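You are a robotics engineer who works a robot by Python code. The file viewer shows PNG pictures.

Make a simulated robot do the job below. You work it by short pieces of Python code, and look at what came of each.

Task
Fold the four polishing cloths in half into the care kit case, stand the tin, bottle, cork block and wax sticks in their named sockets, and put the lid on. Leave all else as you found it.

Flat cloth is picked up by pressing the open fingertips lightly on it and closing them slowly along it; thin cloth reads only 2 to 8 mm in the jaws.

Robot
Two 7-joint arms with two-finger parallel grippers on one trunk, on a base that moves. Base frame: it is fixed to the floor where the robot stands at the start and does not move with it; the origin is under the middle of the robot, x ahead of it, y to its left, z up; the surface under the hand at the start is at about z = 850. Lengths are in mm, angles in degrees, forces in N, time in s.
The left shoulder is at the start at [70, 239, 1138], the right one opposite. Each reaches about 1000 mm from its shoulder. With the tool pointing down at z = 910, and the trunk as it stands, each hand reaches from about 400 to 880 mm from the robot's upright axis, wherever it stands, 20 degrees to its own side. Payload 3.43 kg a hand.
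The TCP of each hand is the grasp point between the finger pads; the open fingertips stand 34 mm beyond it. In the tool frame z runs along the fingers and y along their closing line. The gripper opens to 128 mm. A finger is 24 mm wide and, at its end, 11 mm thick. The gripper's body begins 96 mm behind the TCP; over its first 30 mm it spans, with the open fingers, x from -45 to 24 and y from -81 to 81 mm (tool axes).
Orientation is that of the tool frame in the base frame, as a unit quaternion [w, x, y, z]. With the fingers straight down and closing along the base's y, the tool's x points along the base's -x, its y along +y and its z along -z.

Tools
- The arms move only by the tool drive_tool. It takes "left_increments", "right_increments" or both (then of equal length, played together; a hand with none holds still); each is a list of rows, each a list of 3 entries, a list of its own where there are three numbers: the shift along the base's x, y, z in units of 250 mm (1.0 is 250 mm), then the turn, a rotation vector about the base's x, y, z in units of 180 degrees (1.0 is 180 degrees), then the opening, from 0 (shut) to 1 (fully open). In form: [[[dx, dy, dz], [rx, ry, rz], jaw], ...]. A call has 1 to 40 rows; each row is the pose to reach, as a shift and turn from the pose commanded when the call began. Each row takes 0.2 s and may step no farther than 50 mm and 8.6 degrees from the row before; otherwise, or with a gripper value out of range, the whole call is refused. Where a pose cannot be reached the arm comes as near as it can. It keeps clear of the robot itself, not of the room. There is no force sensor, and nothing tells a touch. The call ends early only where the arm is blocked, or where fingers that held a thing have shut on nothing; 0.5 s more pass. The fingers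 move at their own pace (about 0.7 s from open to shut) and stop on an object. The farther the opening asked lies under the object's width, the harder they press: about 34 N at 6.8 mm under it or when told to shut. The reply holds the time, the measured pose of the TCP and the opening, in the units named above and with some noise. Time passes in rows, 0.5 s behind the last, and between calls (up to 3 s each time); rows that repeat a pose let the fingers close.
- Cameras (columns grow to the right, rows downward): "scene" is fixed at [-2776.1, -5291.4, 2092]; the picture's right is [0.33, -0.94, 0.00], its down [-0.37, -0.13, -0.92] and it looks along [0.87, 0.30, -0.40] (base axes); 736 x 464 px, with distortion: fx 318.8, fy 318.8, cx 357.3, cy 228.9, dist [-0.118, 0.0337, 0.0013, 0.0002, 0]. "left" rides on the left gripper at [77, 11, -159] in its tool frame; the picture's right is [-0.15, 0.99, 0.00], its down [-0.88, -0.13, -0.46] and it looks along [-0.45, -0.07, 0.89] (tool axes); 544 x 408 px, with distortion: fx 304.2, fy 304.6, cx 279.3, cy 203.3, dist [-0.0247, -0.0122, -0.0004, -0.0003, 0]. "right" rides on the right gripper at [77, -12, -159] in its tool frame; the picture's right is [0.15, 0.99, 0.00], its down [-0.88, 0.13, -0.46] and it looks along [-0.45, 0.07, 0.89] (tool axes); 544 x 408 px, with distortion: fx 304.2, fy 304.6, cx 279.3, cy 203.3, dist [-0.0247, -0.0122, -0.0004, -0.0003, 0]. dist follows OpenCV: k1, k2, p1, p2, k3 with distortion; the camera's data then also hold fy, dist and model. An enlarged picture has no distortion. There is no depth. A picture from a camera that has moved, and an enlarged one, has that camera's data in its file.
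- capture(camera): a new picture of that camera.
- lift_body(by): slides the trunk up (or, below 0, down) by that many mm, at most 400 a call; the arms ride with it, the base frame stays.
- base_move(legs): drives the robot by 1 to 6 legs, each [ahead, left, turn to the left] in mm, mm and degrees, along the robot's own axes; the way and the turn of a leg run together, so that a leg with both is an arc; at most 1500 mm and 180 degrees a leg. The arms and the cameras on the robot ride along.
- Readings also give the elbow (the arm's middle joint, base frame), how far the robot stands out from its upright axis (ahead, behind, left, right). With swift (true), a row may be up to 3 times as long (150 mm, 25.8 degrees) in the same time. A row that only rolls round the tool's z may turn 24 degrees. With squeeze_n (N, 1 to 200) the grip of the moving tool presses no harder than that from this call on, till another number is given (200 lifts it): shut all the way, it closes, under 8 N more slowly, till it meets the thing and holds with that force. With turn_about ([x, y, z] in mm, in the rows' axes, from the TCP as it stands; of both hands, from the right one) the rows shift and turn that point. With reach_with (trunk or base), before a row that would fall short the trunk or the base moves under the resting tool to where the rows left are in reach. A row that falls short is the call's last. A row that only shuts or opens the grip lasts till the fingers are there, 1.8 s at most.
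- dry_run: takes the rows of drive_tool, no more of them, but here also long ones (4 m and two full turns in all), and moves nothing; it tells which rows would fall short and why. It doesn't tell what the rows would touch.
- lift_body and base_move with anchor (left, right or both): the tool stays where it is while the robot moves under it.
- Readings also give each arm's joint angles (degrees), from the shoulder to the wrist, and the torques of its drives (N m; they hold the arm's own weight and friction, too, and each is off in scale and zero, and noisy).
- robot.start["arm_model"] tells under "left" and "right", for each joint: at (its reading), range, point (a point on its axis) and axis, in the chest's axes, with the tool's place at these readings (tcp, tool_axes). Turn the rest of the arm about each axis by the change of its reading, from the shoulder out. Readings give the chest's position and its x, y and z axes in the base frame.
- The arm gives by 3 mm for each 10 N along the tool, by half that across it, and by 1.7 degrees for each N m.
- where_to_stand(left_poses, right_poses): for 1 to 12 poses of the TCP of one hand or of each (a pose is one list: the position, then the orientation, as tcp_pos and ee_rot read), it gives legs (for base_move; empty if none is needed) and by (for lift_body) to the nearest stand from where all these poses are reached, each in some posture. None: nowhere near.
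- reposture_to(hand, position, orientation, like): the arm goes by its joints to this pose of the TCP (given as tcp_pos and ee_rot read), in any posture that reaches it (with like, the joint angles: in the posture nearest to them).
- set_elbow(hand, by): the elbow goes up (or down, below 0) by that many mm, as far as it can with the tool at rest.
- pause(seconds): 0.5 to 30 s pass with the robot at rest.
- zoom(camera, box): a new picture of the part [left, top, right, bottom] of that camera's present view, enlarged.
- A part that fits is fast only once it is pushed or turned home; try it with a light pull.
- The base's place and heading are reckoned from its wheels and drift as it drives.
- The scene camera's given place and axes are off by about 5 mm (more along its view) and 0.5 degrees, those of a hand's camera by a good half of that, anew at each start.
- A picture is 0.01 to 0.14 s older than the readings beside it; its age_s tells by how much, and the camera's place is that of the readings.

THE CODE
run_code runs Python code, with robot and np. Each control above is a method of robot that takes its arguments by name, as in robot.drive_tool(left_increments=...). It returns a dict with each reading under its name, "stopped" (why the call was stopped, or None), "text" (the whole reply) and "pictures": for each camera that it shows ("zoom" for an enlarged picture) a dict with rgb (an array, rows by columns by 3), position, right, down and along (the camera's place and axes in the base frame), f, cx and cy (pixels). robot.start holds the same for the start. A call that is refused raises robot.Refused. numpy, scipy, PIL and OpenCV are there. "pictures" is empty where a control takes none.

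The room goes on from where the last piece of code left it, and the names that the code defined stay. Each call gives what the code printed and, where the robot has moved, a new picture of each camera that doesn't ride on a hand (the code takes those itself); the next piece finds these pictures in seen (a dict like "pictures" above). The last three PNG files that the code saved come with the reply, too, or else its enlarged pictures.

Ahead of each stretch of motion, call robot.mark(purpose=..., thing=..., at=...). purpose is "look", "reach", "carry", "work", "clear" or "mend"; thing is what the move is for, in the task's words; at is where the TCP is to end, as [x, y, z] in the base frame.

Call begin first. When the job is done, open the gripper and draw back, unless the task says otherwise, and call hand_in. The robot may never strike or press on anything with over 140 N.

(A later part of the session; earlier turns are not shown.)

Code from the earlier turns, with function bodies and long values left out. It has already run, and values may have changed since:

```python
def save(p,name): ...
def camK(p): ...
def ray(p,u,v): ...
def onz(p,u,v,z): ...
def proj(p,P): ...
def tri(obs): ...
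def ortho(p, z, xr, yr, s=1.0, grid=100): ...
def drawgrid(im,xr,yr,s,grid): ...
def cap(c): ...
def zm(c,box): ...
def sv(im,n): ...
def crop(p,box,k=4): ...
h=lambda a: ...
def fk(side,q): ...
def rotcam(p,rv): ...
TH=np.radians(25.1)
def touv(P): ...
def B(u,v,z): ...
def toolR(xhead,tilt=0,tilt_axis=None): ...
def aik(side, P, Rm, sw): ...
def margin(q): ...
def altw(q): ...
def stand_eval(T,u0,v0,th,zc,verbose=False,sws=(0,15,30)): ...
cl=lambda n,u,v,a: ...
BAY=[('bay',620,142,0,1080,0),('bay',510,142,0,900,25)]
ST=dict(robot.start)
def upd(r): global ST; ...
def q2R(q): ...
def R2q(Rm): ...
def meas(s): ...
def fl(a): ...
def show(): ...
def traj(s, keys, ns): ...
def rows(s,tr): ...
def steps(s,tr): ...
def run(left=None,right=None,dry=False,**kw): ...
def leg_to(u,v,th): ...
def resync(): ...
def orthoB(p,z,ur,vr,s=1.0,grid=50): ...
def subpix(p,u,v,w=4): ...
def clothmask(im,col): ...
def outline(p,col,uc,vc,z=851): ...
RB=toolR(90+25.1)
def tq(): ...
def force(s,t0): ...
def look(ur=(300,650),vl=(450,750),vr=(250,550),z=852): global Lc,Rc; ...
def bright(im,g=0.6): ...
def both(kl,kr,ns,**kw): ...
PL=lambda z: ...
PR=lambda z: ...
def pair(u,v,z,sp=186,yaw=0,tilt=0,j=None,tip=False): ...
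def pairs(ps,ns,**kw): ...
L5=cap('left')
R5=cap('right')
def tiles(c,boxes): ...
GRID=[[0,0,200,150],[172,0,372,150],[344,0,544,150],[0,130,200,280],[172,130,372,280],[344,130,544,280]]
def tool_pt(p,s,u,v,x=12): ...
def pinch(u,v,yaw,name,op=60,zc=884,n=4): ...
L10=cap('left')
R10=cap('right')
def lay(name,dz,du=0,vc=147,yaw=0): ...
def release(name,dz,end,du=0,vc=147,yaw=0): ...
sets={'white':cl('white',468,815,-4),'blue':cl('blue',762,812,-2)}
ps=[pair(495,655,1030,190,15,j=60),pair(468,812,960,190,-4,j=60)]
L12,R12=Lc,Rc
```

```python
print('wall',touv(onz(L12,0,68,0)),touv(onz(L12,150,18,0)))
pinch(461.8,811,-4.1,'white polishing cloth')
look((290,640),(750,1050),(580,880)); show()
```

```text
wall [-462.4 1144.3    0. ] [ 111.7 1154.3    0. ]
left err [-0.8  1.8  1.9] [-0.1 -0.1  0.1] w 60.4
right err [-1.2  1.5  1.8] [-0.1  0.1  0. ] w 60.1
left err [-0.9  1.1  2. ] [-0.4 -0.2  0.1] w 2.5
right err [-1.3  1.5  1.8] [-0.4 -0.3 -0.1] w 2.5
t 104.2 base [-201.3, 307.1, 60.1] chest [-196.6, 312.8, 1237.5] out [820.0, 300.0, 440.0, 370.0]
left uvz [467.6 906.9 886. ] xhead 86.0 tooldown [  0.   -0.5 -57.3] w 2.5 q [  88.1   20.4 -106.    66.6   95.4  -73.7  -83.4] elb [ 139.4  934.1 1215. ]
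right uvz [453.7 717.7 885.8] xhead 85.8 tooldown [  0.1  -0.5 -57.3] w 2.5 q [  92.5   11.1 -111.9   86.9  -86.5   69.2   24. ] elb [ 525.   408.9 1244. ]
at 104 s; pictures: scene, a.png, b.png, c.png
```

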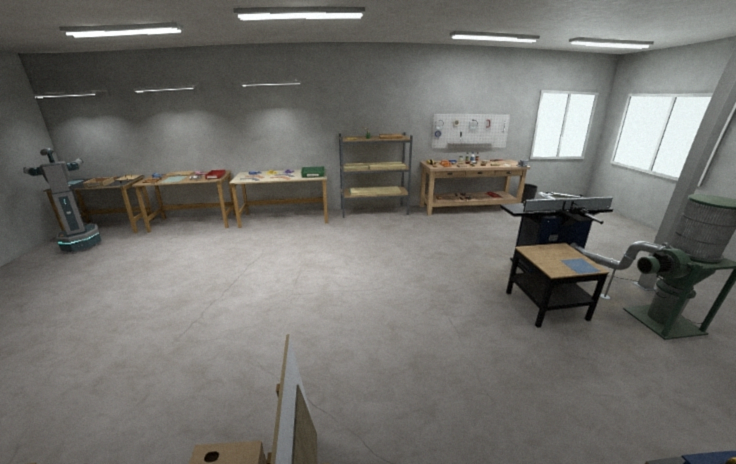

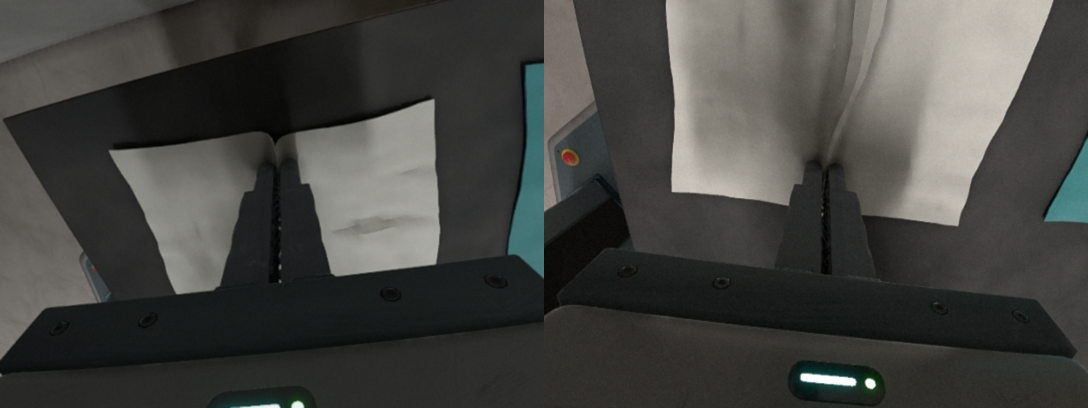

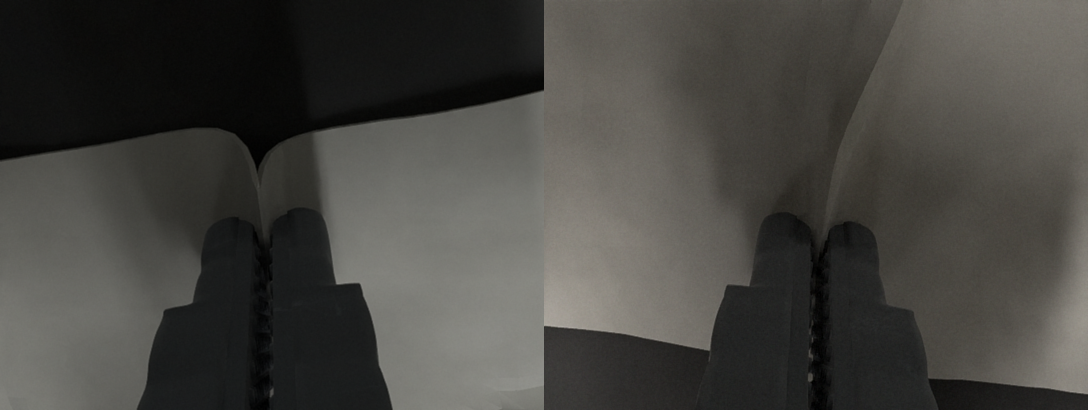

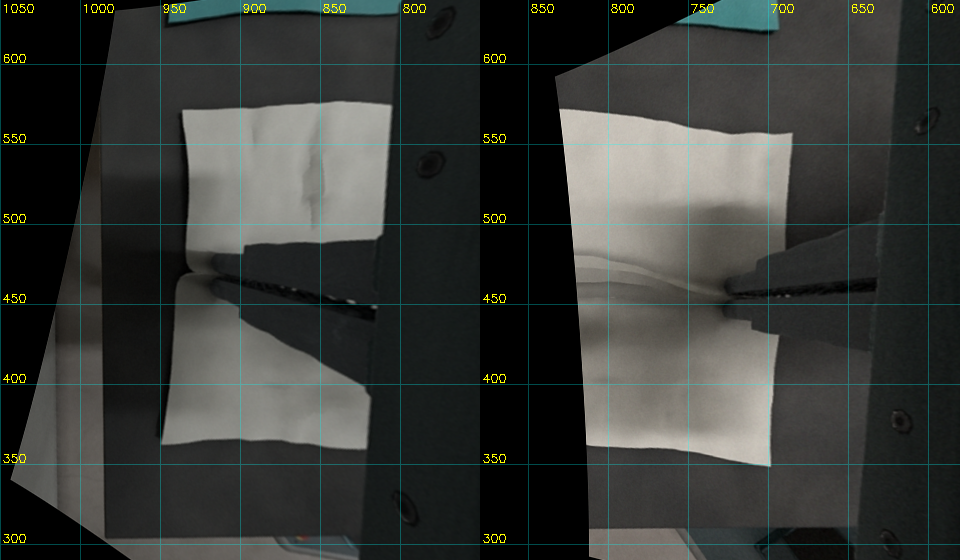

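```python
def stand():
    x,y,h=ST['robot x, y, heading']; p=touv([x,y,0]); return p[0],p[1],h-np.degrees(TH)
def rel(u,v,to):
    # where a point must be now so that it is at (u,v) once the base stands at 'to'
    u0,v0,t0_=stand(); a=np.radians(t0_-to[2]); d=np.array([u-to[0],v-to[1]])
    return u0+np.cos(a)*d[0]-np.sin(a)*d[1], v0+np.sin(a)*d[0]+np.cos(a)*d[1], t0_-to[2]
A=(5,405,0); u,v,yw=rel(608,148,A); print(u,v,yw)
robot.mark(purpose='carry',thing='white polishing cloth',at=fl(pair(608,148,1090)[0][0]))
ps=[pair(462,811,950,190,-4.1),pair(466,803,1050,190,-3),pair(520,690,1092,190,12),pair(u,v,1090,190,yw)]
pairs(ps,[4,4,4,7],dry=True); pairs(ps,[4,4,4,7])
print(ST['left_grip_width'],ST['right_grip_width'])
if min(ST['left_grip_width'],ST['right_grip_width'])>1:
    r=upd(robot.base_move(legs=[leg_to(*A)])); show(); resync()
L13=cap('left');R13=cap('right'); sv(np.hstack([L13['rgb'],R13['rgb']]),'a.png')
sv(zm('scene',[65,155,125,195])['rgb'],'b.png')
sv(np.hstack([orthoB(L13,924,(300,700),(100,400),1.6),orthoB(R13,924,(300,700),(-100,200),1.6)]),'c.png')
```

```text
589.3384703326478 498.83603771237796 35.0
{'left': (19, (np.float64(39.0), np.float64(4.8))), 'right': (19, (np.float64(44.5), np.float64(4.8)))}
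every row is in reach
left err [-0.7  0.7  0.5] [-0.1 -0.3 -0.1] w 2.5
right err [-0.8  0.3 -0.1] [-0.1 -0.2  0.1] w 2.5
2.5 2.5
t 110.8 base [-162.3, 369.0, 24.8] chest [-160.0, 370.0, 1238.3] out [660.0, 300.0, 300.0, 650.0]
left uvz [ 607.2  243.6 1090.8] xhead 90.0 tooldown [  0.1  -0.1 -57.3] w 2.5 q [ 107.    -6.6 -101.3   70.7  110.2  -83.3  -15.4] elb [ 483.1  562.2 1356. ]
right uvz [ 605.9   53.7 1090.9] xhead 89.6 tooldown [  0.1  -0.1 -57.3] w 2.5 q [ 109.8   53.6 -104.4  100.8  -78.6   89.5  -44.1] elb [ 341.9 -161.3 1326. ]
at 111 s; pictures: scene, a.png, b.png, c.png
```

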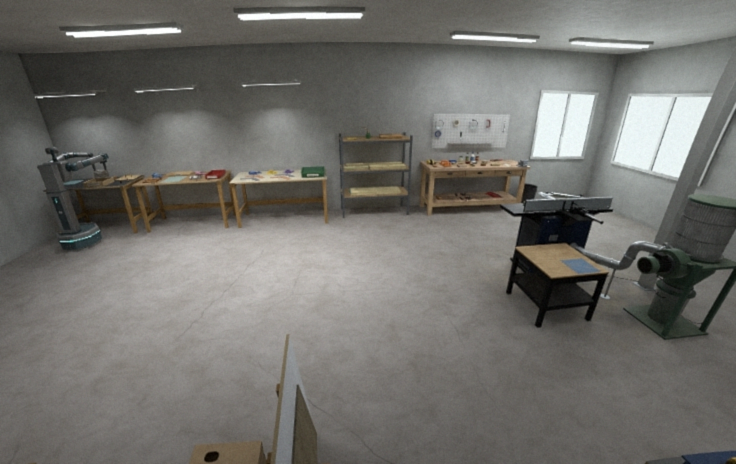

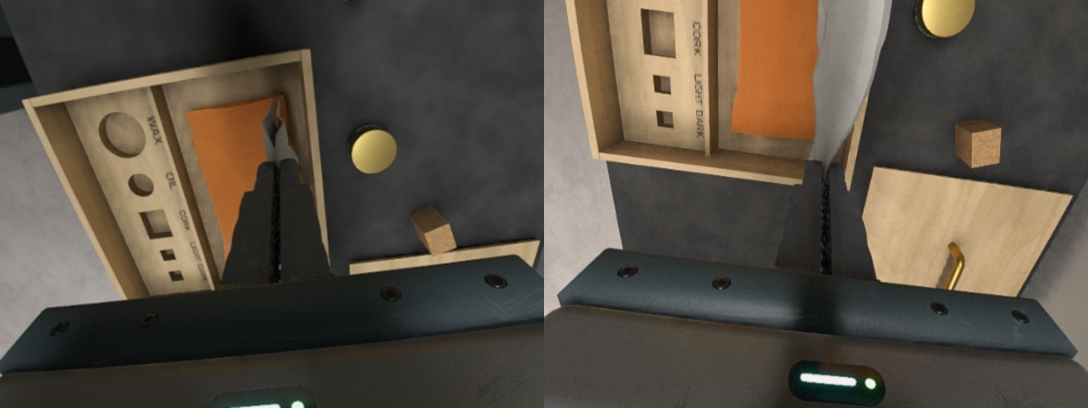

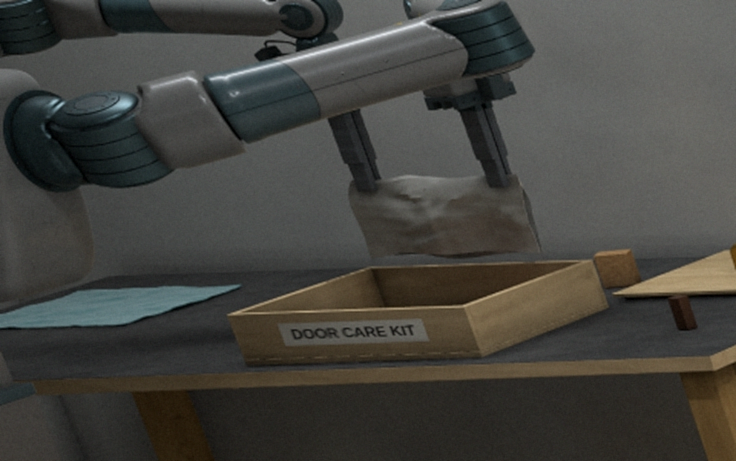

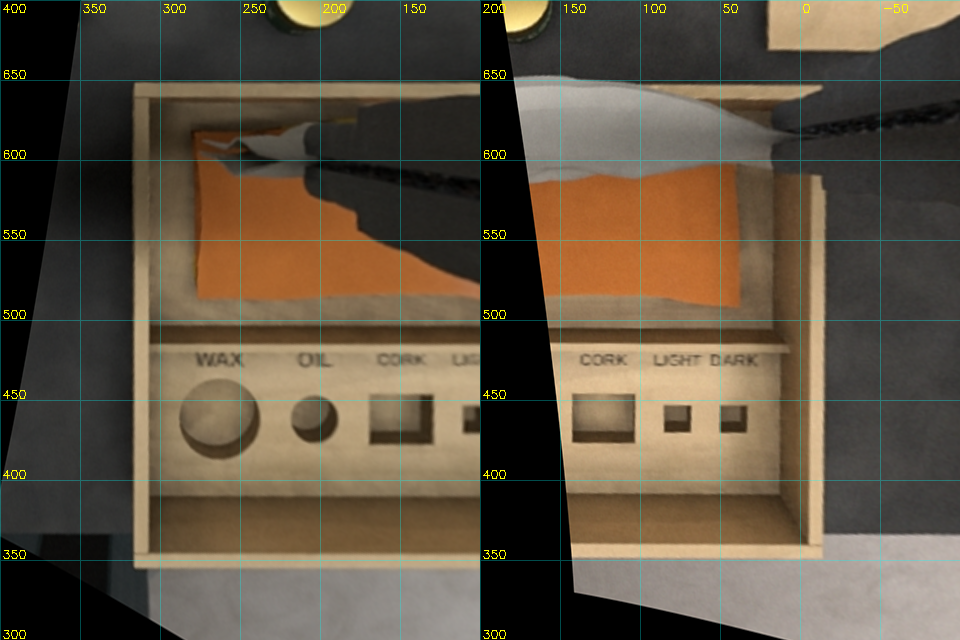

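```python
def cornerat(p,P,w=3):
    a=proj(p,P); a=subpix(p,a[0],a[1],w); return touv(onz(p,*a,P[2]))
for nm,P,ps_ in(('FL',B(648,316,924),(L5,L10,L13)),('NL',B(345,316,924),(L5,L10,L13)),('NR',B(350,-15,924),(R5,R10,R13))):
    print(nm,[cornerat(p,P) for p in ps_])
sv(np.hstack([zm('right',[230,0,410,135])['rgb'],zm('left',[230,70,350,160])['rgb']]),'a.png')
```

```text
FL [array([648.5, 317.1, 924. ]), array([648.7, 316.7, 924. ]), array([648.5, 316.1, 924. ])]
NL [array([345.6, 316.6, 924. ]), array([345.3, 316.2, 924. ]), array([345.5, 316.4, 924. ])]
NR [array([352.4, -13.2, 924. ]), array([352.2, -13.2, 924. ]), array([351.5, -13.9, 924. ])]
at 112 s; pictures: a.png
```

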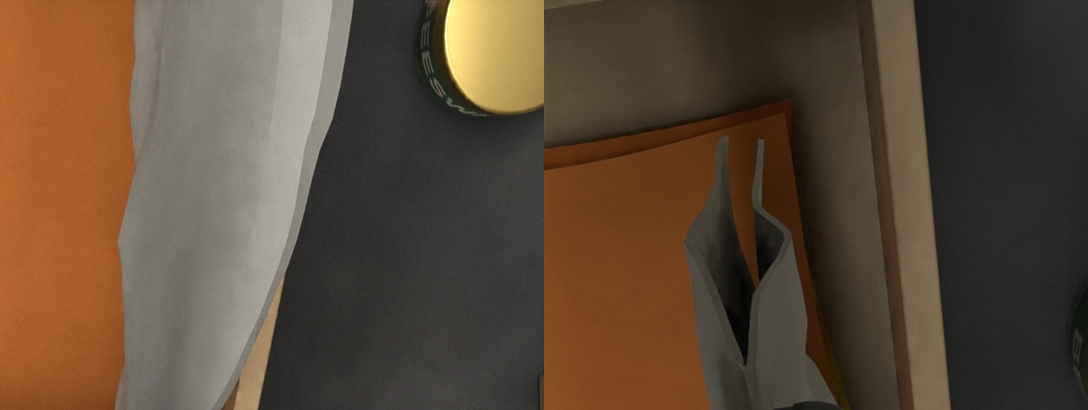

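```python
lay('white polishing cloth',12,vc=148)
look((400,700),(100,350),(-50,200),868)
```

```text
left err [ 0.   0.4 -0.3] [-0.1  0.  -0. ] w 2.5
right err [ 0.1  0.5 -0.7] [-0.2 -0.   0.2] w 2.5
at 116 s; pictures: scene, a.png, b.png, c.png
```

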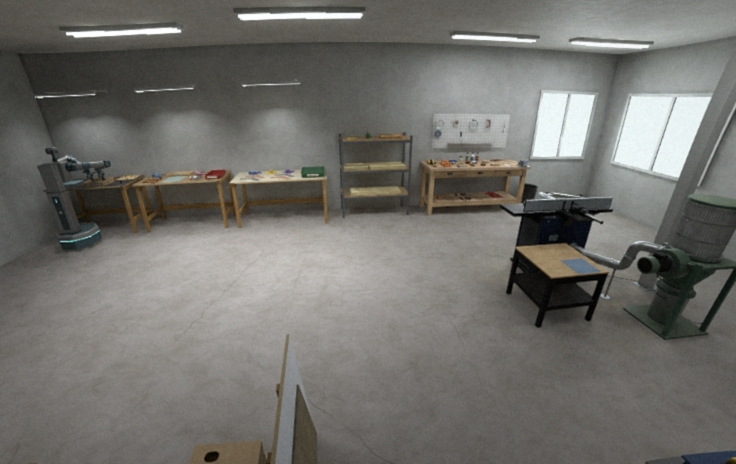

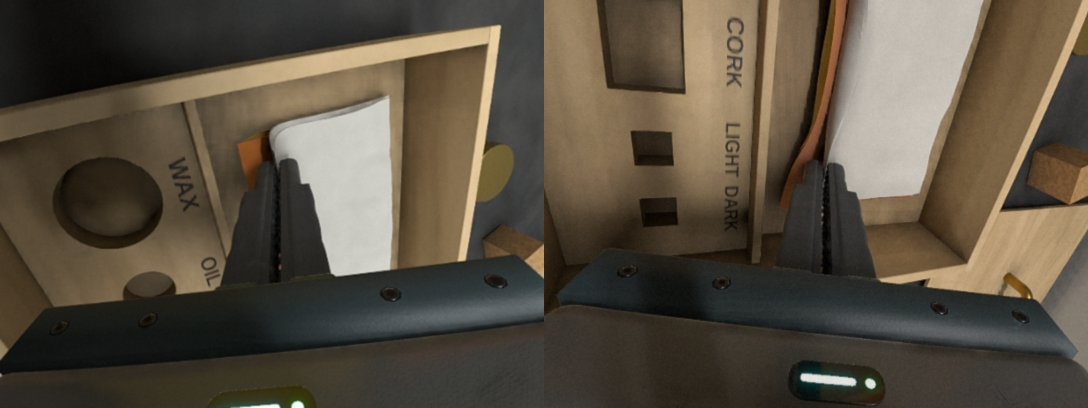

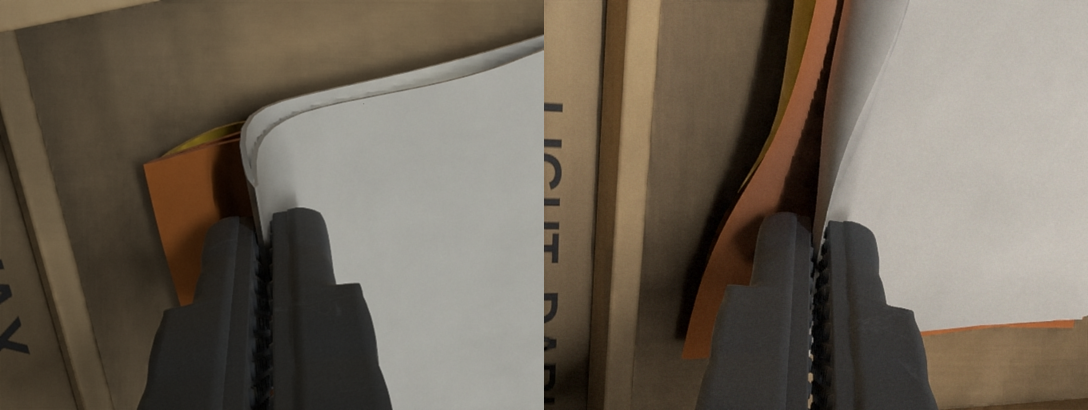

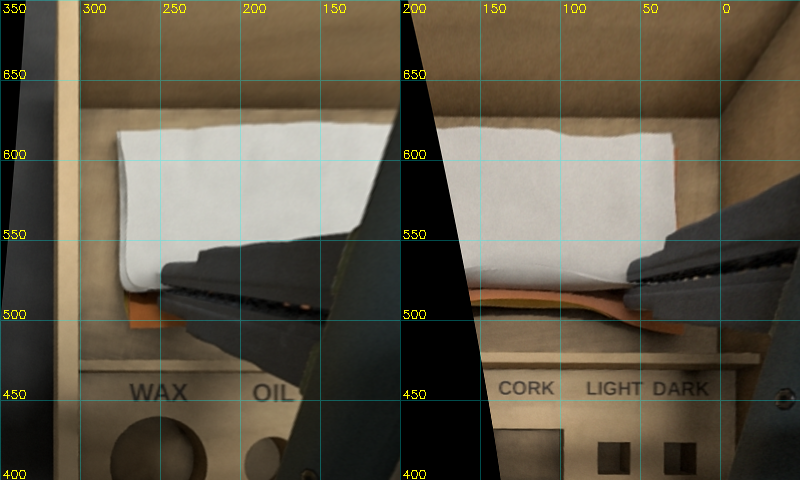

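```python
release('white polishing cloth',12,pair(545,190,1050,190,j=60),vc=148)
look((400,700),(50,350),(-50,250),868); L14,R14=Lc,Rc
sv(np.hstack([zm('left',[190,40,430,220])['rgb'],zm('right',[190,0,430,180])['rgb']]),'b.png')
stand_eval(sets['blue'],95,455,20,1238,verbose=True,sws=(10,20,30))
```

```text
left err [ 0.2 -0.6 -0.3] [-0.2 -0.1 -0.1] w 60.1
right err [ 0.4 -0.1 -0.1] [ 0.  -0.   0.1] w 60.1
blue left 884 26 20 [  88.    15.8 -111.4   46.5  104.1  -72.9  -83.1] [ 440.4  927.  1211.5]
blue right 884 24 20 [  89.4    1.4 -112.1   56.1  102.2  -71.4  -15.2] [ 634.6  419.2 1221. ]
blue left 1080 26 20 [ 103.6   17.  -110.5   49.1  110.6  -86.5  -82.9] [ 428.2  931.2 1325.6]
blue right 1080 26 20 [ 104.3    3.  -106.2   58.3  110.3  -84.8  -15.7] [ 628.5  405.6 1335.5]
at 119 s; pictures: scene, a.png, c.png, b.png
```

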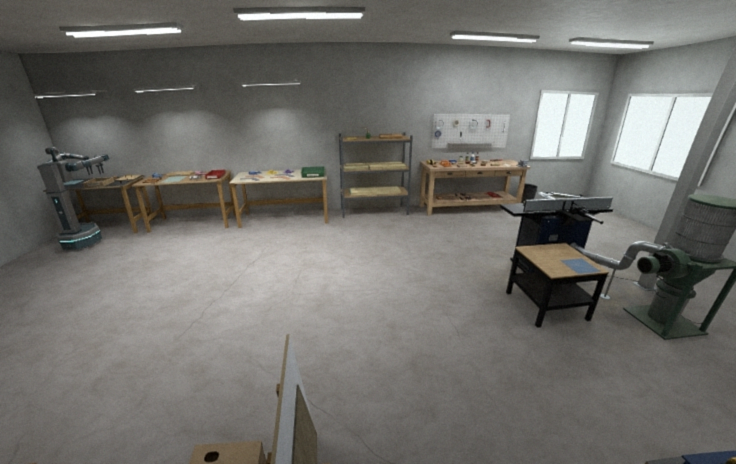

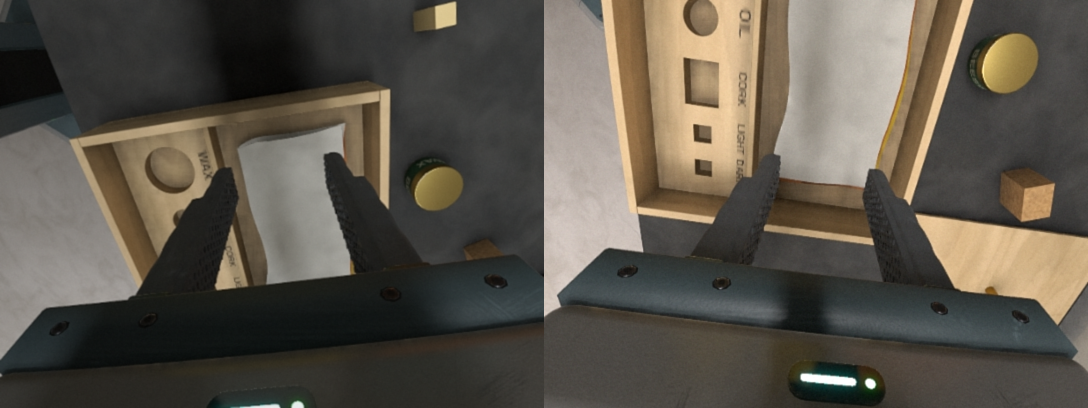

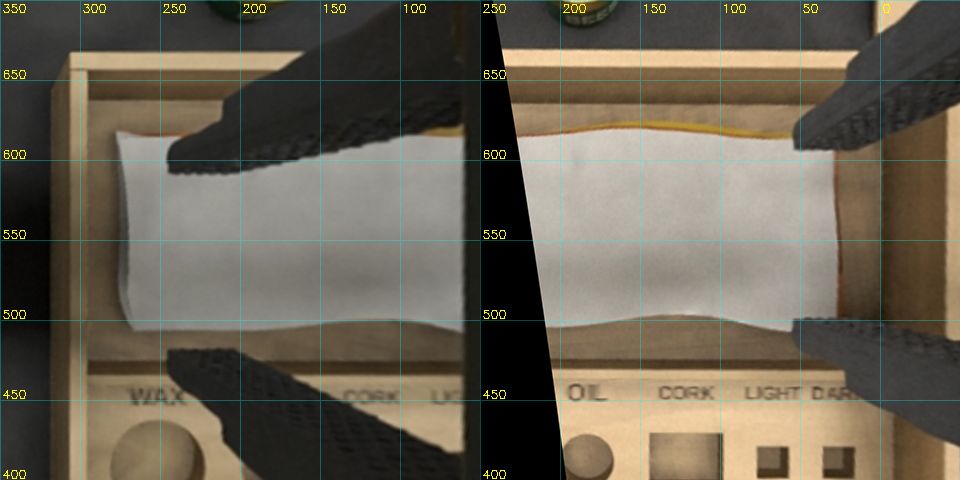

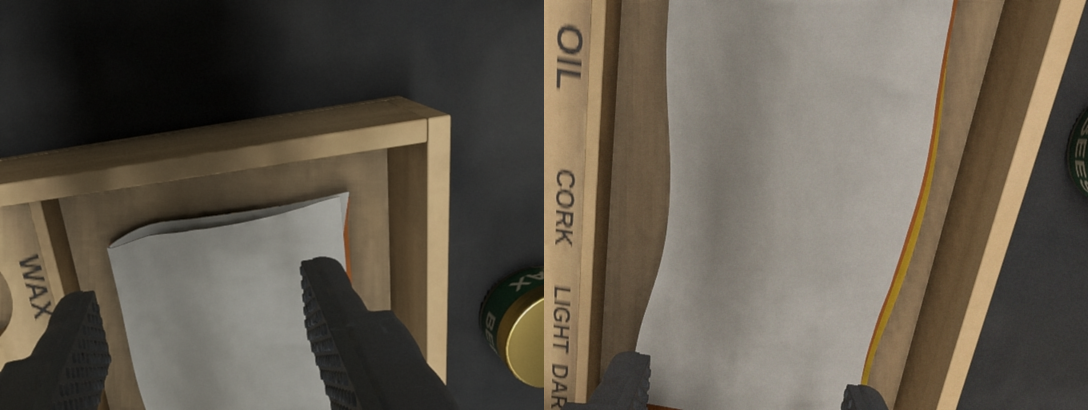

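```python
robot.mark(purpose='reach',thing='blue polishing cloth',at=fl(pair(760,815,884,190,-2)[0][0]))
r=upd(robot.base_move(legs=[leg_to(95,455,20)])); show(); resync()
ps=[pair(742,640,1035,190,9,j=60),pair(758,815,960,190,-2,j=60)]
d=pairs(ps,[7,6],dry=True)
if 'every row' in d['text']:
    pairs(ps,[7,6]); show()
    look((590,940),(750,1050),(580,880)); L15,R15=Lc,Rc
    outline(L15,'blue',758,815,855); print(); outline(R15,'blue',758,815,848)
```

```text
t 121.6 base [-111.6, 455.3, 45.6] chest [-105.0, 456.6, 1237.4] out [600.0, 300.0, 300.0, 660.0]
left uvz [ 639.   536.  1049.7] xhead 110.7 tooldown [  0.2  -0.  -57.3] w 60.1 q [ 107.1    0.4 -103.7   91.1  107.   -76.5   -3.2] elb [ 470.5  825.3 1356. ]
right uvz [ 706.3  358.6 1049.9] xhead 110.9 tooldown [  0.1   0.1 -57.3] w 60.1 q [ 107.5   55.6 -104.9  115.3  -81.6   85.5  -32.1] elb [ 603.1   35.6 1310. ]
{'left': (13, (np.float64(39.8), np.float64(2.2))), 'right': (13, (np.float64(39.0), np.float64(2.2)))}
every row is in reach
left err [ 0.5 -0.3 -0.2] [-0.  -0.3 -0. ] w 60.1
right err [ 0.6  0.6 -0.1] [-0.  -0.3  0.2] w 60.1
t 125.5 base [-111.6, 455.2, 45.6] chest [-105.7, 460.2, 1238.3] out [850.0, 300.0, 430.0, 330.0]
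left uvz [761.8 909.6 959.8] xhead 88.0 tooldown [  0.2  -0.1 -57.3] w 60.1 q [  93.3   18.9 -105.8   54.8  101.1  -79.4  -78.1] elb [ 424.7  956.1 1254. ]
right uvz [755.3 720.6 959.9] xhead 88.2 tooldown [  0.2  -0.1 -57.3] w 60.1 q [  93.5    5.6 -103.9   64.3  -81.3   79.2  -10. ] elb [ 648.3  400.9 1257. ]
v 935 u 629.0 881.5 mid 755.25 len 252.5
v 910 u 634.5 882.5 mid 758.5 len 248.0
v 865 u 637.0 885.5 mid 761.25 len 248.5
v 815 u 687.5 890.5 mid 789.0 len 203.0
v 765 u 661.5 729.0 mid 695.25 len 67.5
u 648 v 850.5 939.0 mid 894.75 len 88.5
u 758 v 775.0 937.5 mid 856.25 len 162.5
u 868 v 802.0 937.5 mid 869.75 len 135.5

v 815 u 636.5 784.5 mid 710.5 len 148.0
v 765 u 637.0 760.0 mid 698.5 len 123.0
v 720 u 633.5 754.5 mid 694.0 len 121.0
v 695 u 630.0 759.0 mid 694.5 len 129.0
u 648 v 689.5 821.0 mid 755.25 len 131.5
u 758 v 681.0 832.5 mid 756.75 len 151.5
at 125 s; pictures: scene, a.png, b.png, c.png
```

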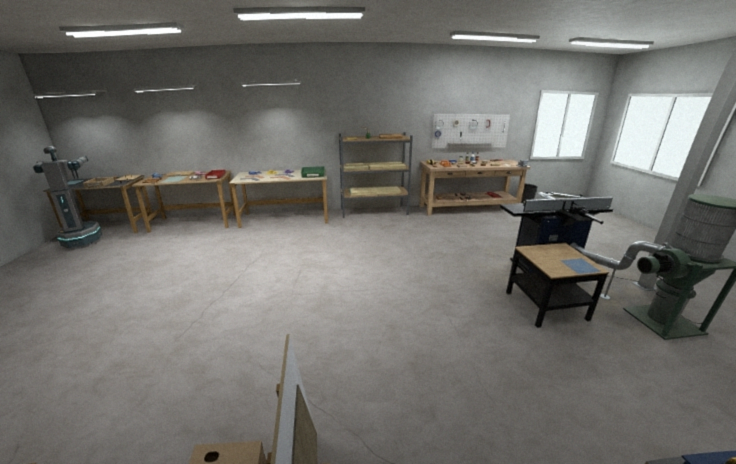

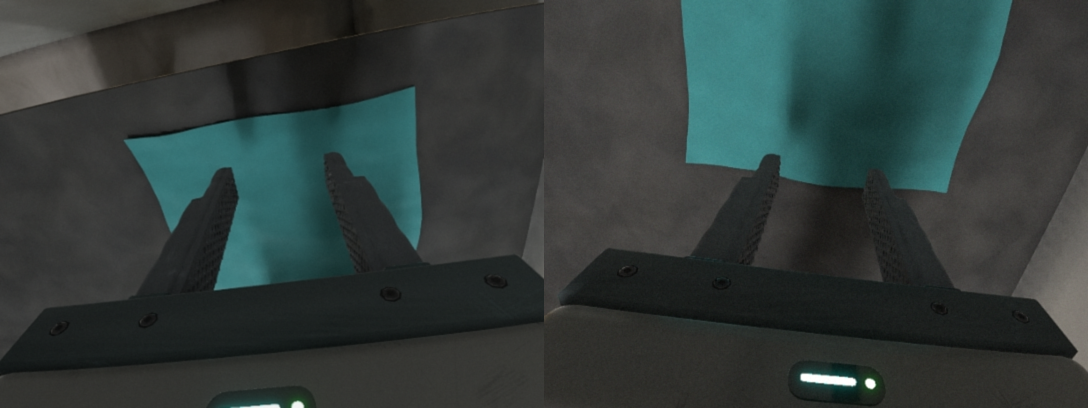

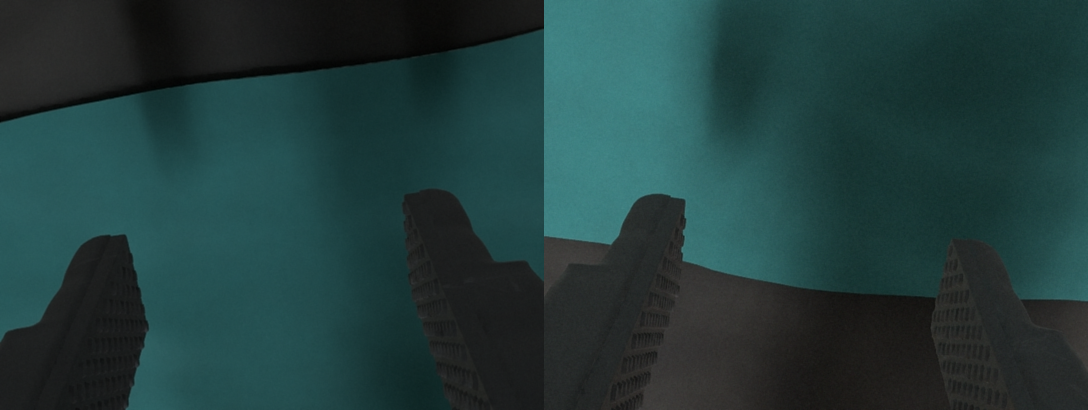

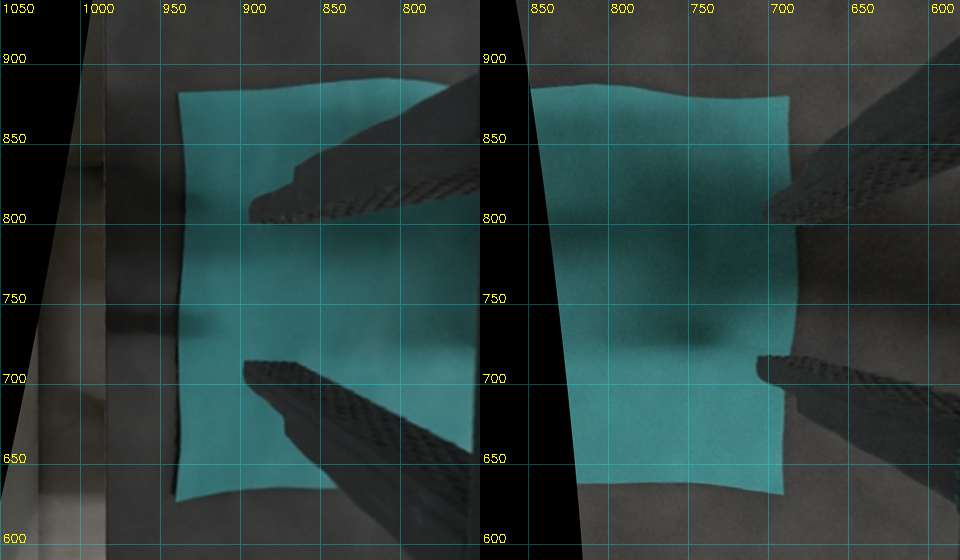

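```python
pinch(757,811,-0.3,'blue polishing cloth')
look((590,940),(750,1050),(580,880))
```

```text
left err [0.5 0.2 1.9] [-0.1 -0.2 -0.1] w 60.1
right err [0.3 1.1 1.8] [-0.2 -0.1 -0.1] w 60.1
left err [0.5 0.3 1.8] [-0.  -0.3 -0.1] w 2.5
right err [0.  1.1 1.7] [-0.1 -0.1 -0.1] w 2.5
at 133 s; pictures: scene, a.png, b.png, c.png
```

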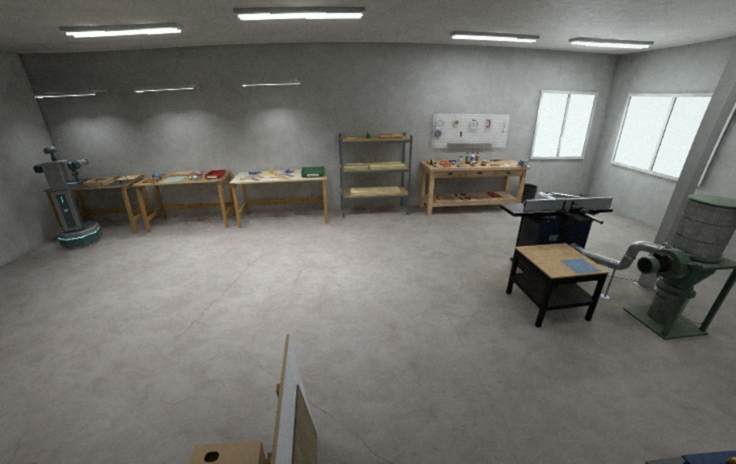

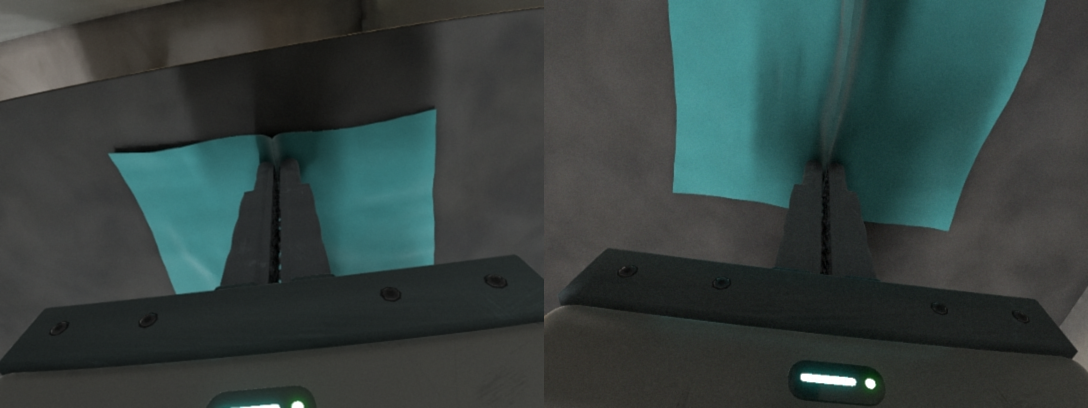

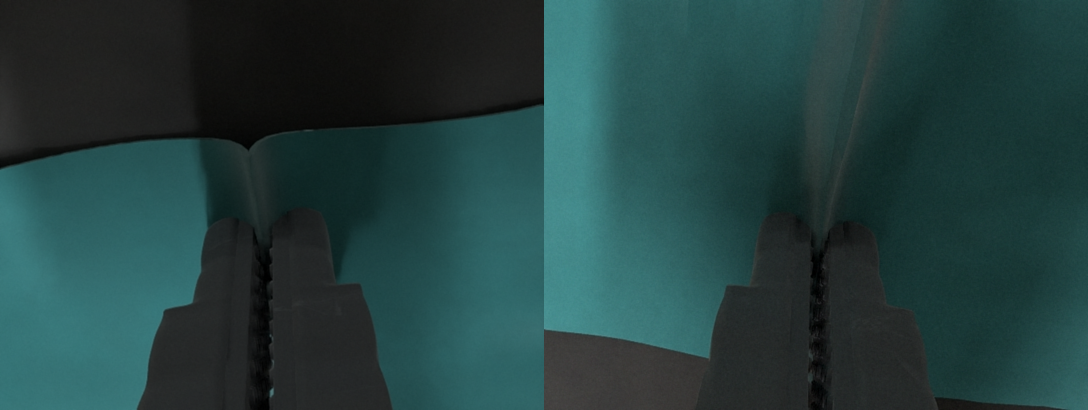

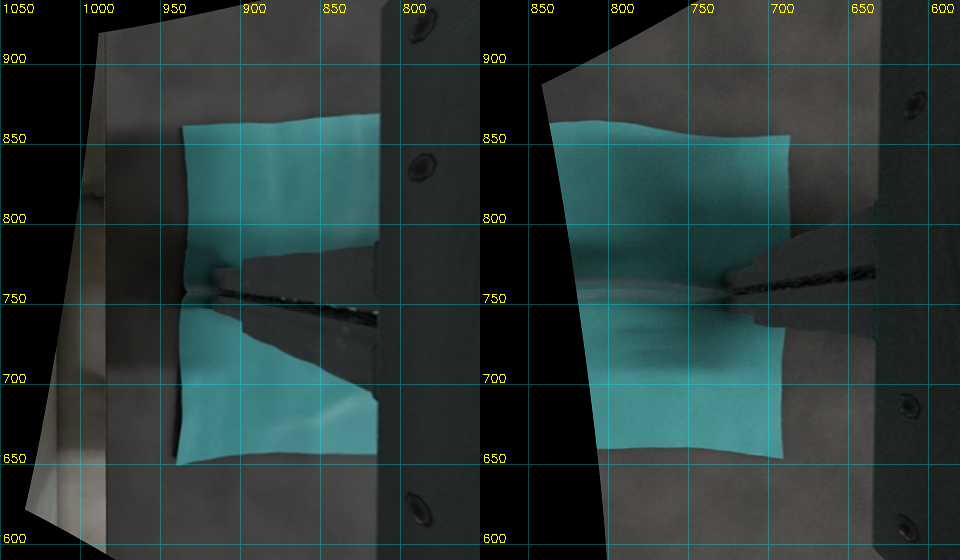

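```python
F=(45,130,0)
print(stand_eval(BAY,*F,1238,verbose=True,sws=(10,20,30)))
u,v,yw=rel(608,148,F); print(u,v,yw)
robot.mark(purpose='carry',thing='blue polishing cloth',at=fl(pair(608,148,1095)[0][0]))
ps=[pair(757,811,950,190,-0.3),pair(750,805,1050,190,0),pair(690,740,1092,190,10),pair(u,v,1095,190,yw)]
d=pairs(ps,[4,4,3,5],dry=True)
if 'every row' in d['text']:
    pairs(ps,[4,4,3,5])
    if min(ST['left_grip_width'],ST['right_grip_width'])>1:
        r=upd(robot.base_move(legs=[leg_to(*F)])); show(); resync()
    L16=cap('left');R16=cap('right'); sv(np.hstack([L16['rgb'],R16['rgb']]),'a.png')
    sv(zm('scene',[65,155,125,195])['rgb'],'b.png')
    sv(np.hstack([orthoB(L16,924,(300,700),(100,400),1.6),orthoB(R16,924,(300,700),(-100,200),1.6)]),'c.png')
```

```text
bay left 1080 37 20 [ 112.5   27.5 -109.5  103.1  107.8  -77.6  -19.8] [ 480.   538.2 1379.2]
bay right 1080 37 20 [ 111.8   24.7 -108.4  101.7  107.9  -77.8  -18.1] [ 488.9 -258.5 1378. ]
bay left 900 7 20 [  93.5   26.3 -120.   137.2   47.4  -80.2   30.1] [ 508.3  532.5 1245.9]
bay right 900 8 20 [  93.6   22.3 -119.4  135.5   48.9  -80.6   32.1] [ 518.8 -244.  1247.6]
6.763246923293252
613.0768089482359 673.5824279438076 20.5
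{'left': (16, (np.float64(44.5), np.float64(4.2))), 'right': (16, (np.float64(35.4), np.float64(4.2)))}
every row is in reach
left err [0.6 0.  0.3] [-0.4  0.2 -0.2] w 2.5
right err [1.  0.1 0.1] [-0.3  0.2 -0.2] w 2.5
t 139.2 base [-10.3, 135.8, 24.2] chest [-6.9, 135.6, 1237.4] out [630.0, 300.0, 500.0, 470.0]
left uvz [ 609.7  230.6 1095.7] xhead 89.0 tooldown [ -0.1   0.2 -57.3] w 2.5 q [ 112.2   29.6 -105.1  107.1  107.3  -81.2  -16.7] elb [ 484.4  543.9 1377. ]
right uvz [ 607.1   41.  1095.2] xhead 89.0 tooldown [  0.1  -0.1 -57.3] w 2.5 q [107.2  25.9 -98.2 105.1 -75.5  85.7 -12.3] elb [ 492.9 -277.3 1352. ]
at 140 s; pictures: scene, a.png, b.png, c.png
```

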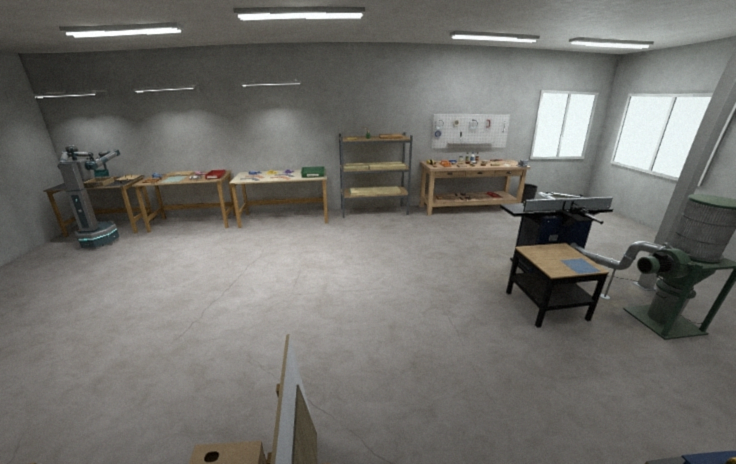

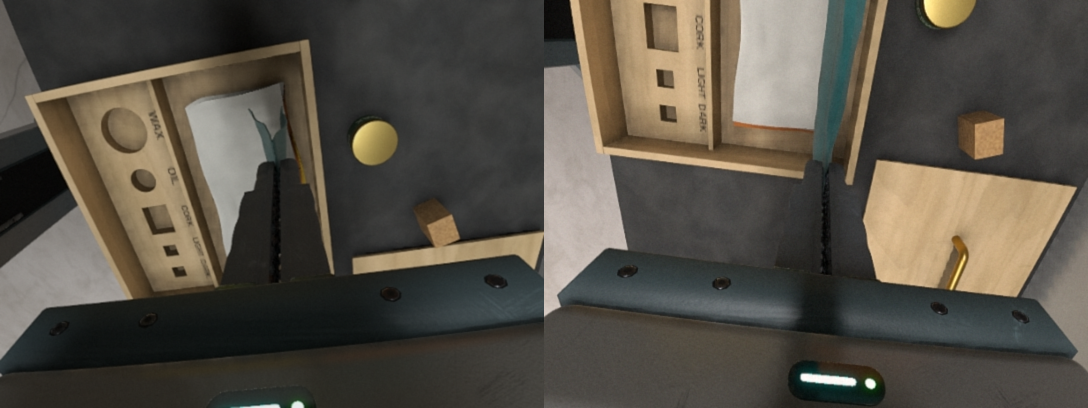

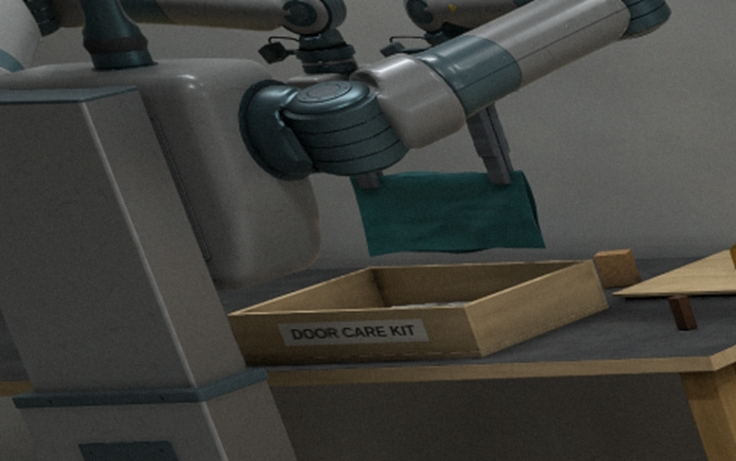

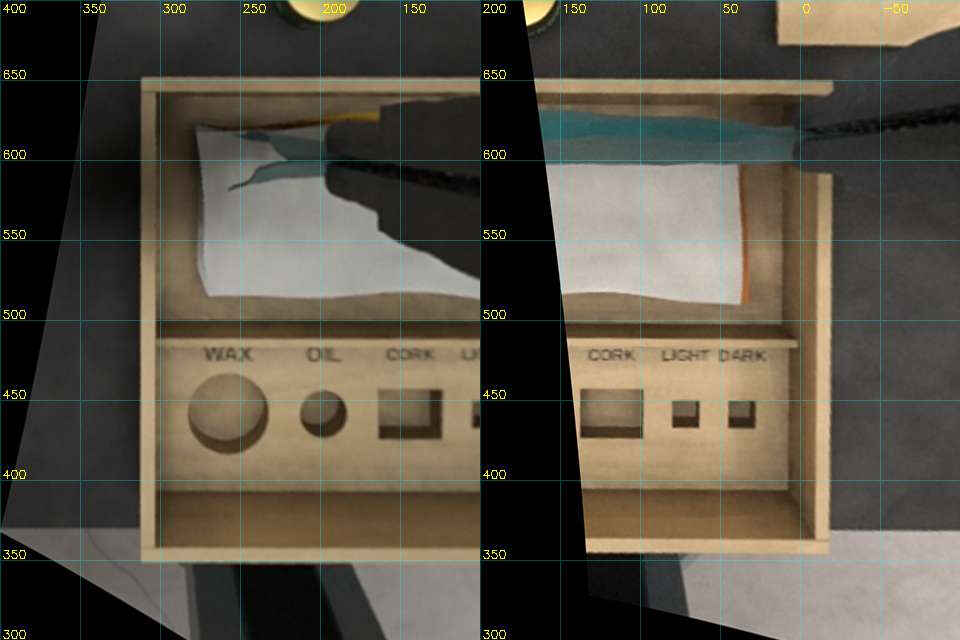

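```python
print(cornerat(L16,B(652,311,924)),cornerat(L16,B(349,311,924)),cornerat(R16,B(355,-18,924)))
T16l=tiles('left',GRID); T16r=tiles('right',GRID)
du,vc,dz=4,143,18
ps=[pair(616+du,vc,975+dz,190,tip=True),pair(588+du,vc,935+dz,190,0,7,tip=True),pair(551+du,vc,896+dz,190,0,15,tip=True),pair(516+du,vc,869+dz,190,0,22,tip=True),pair(504+du,vc,893+dz,190,0,22,tip=True),pair(505+du,vc,945+dz,190,0,13,tip=True)]
d=pairs(ps,[4,4,4,4,3,3],dry=True)
if 'every row' in d['text']:
    lay('blue polishing cloth',dz,du,vc); show()
    look((400,700),(100,350),(-50,200),872)
```

```text
[651.7 311.8 924. ] [348.9 312.  924. ] [354.4 -17.3 924. ]
{'left': (22, (np.float64(22.3), np.float64(4.1))), 'right': (22, (np.float64(22.3), np.float64(4.1)))}
every row is in reach
left err [ 0.4  1.7 -0.8] [-0.3 -0.2  0. ] w 2.5
right err [ 0.   1.  -0.9] [0.1 0.1 0.1] w 2.5
t 146.1 base [-10.3, 135.8, 24.2] chest [-7.5, 136.5, 1236.1] out [560.0, 300.0, 500.0, 460.0]
left uvz [507.6 239.7 917.7] xhead 90.0 tooldown [ 21.5  -0.3 -53.1] w 2.5 q [  96.6   28.5 -118.6  139.9   52.9  -79.1   29.6] elb [ 511.   539.2 1266. ]
right uvz [507.3  49.  917.6] xhead 90.1 tooldown [ 21.4   0.2 -53.2] w 2.5 q [  93.    22.5 -113.1  136.1 -124.5   82.8   28.7] elb [ 518.8 -255.1 1245. ]
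at 146 s; pictures: scene, a.png, b.png, c.png
```

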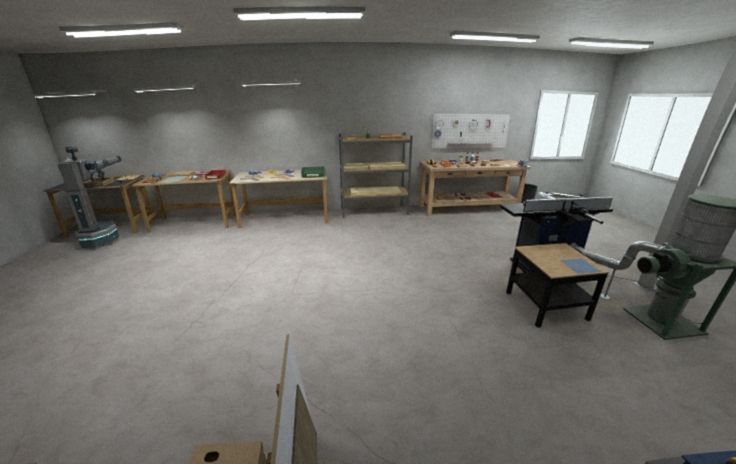

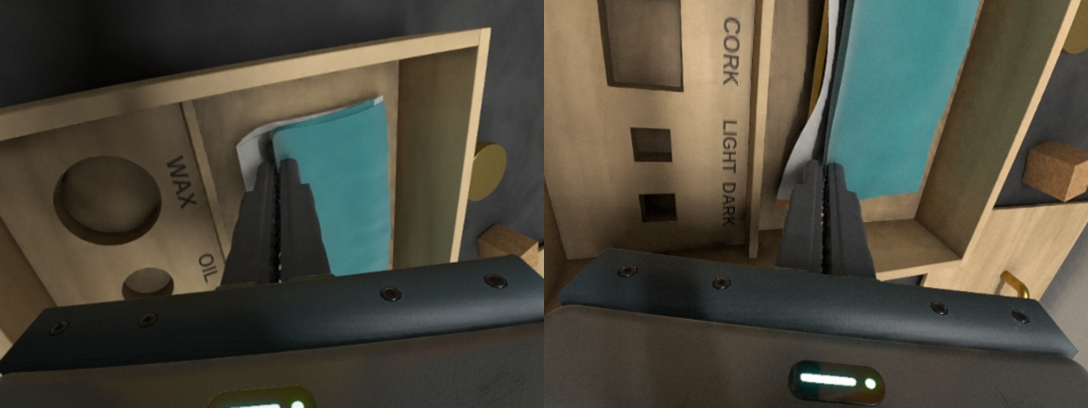

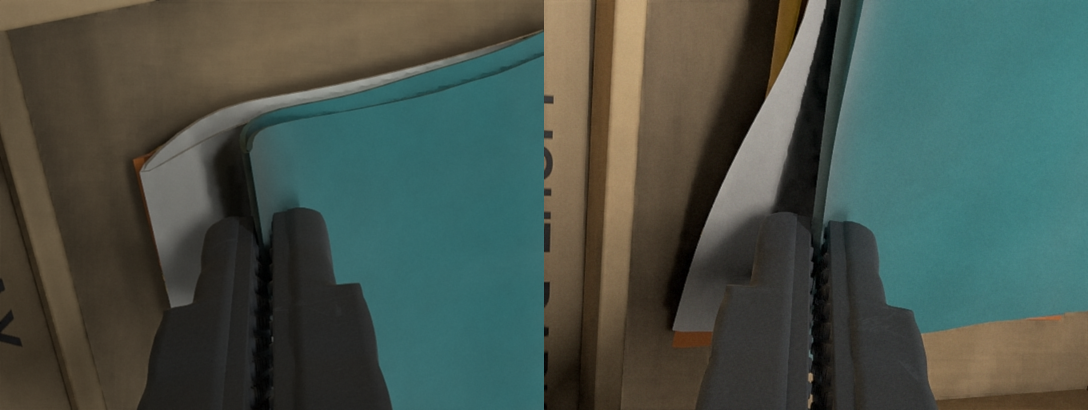

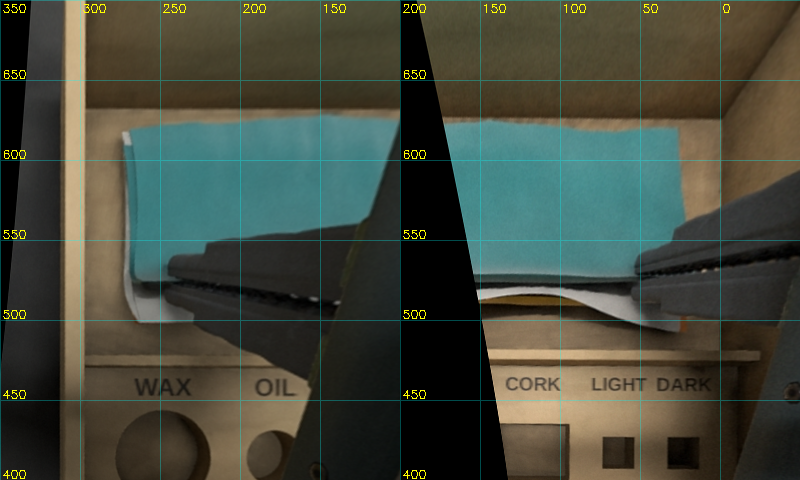

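```python
L17,R17=Lc,Rc; T17l=tiles('left',GRID); T17r=tiles('right',GRID)
release('blue polishing cloth',18,((B(560,238,1045),RB,90),(B(545,10,1045),RB,70)),du=4,vc=143)
look((400,700),(50,350),(-50,250),872); L18,R18=Lc,Rc; T18l=tiles('left',GRID); T18r=tiles('right',GRID)
sv(np.hstack([zm('left',[170,40,410,220])['rgb'],zm('right',[190,0,430,180])['rgb']]),'b.png'); show()
```

```text
left err [ 0.5  2.3 -1.1] [-0.4 -0.  -0.1] w 90.5
right err [ 0.5  0.9 -0.4] [-0.1  0.2  0.2] w 70.0
t 149.5 base [-10.3, 135.8, 24.2] chest [-7.2, 136.7, 1237.5] out [580.0, 300.0, 520.0, 510.0]
left uvz [ 560.5  240.3 1043.9] xhead 89.9 tooldown [ -0.2  -0.4 -57.3] w 90.5 q [ 109.3   32.5 -107.3  118.3  101.3  -76.4   -7.2] elb [ 481.7  563.9 1353. ]
right uvz [ 545.5   10.9 1044.6] xhead 90.2 tooldown [ -0.3  -0.  -57.3] w 70.0 q [ 104.1   32.1 -100.2  119.6  -80.8   81.9   -5.2] elb [ 479.7 -319.7 1325. ]
at 150 s; pictures: scene, a.png, c.png, b.png
```

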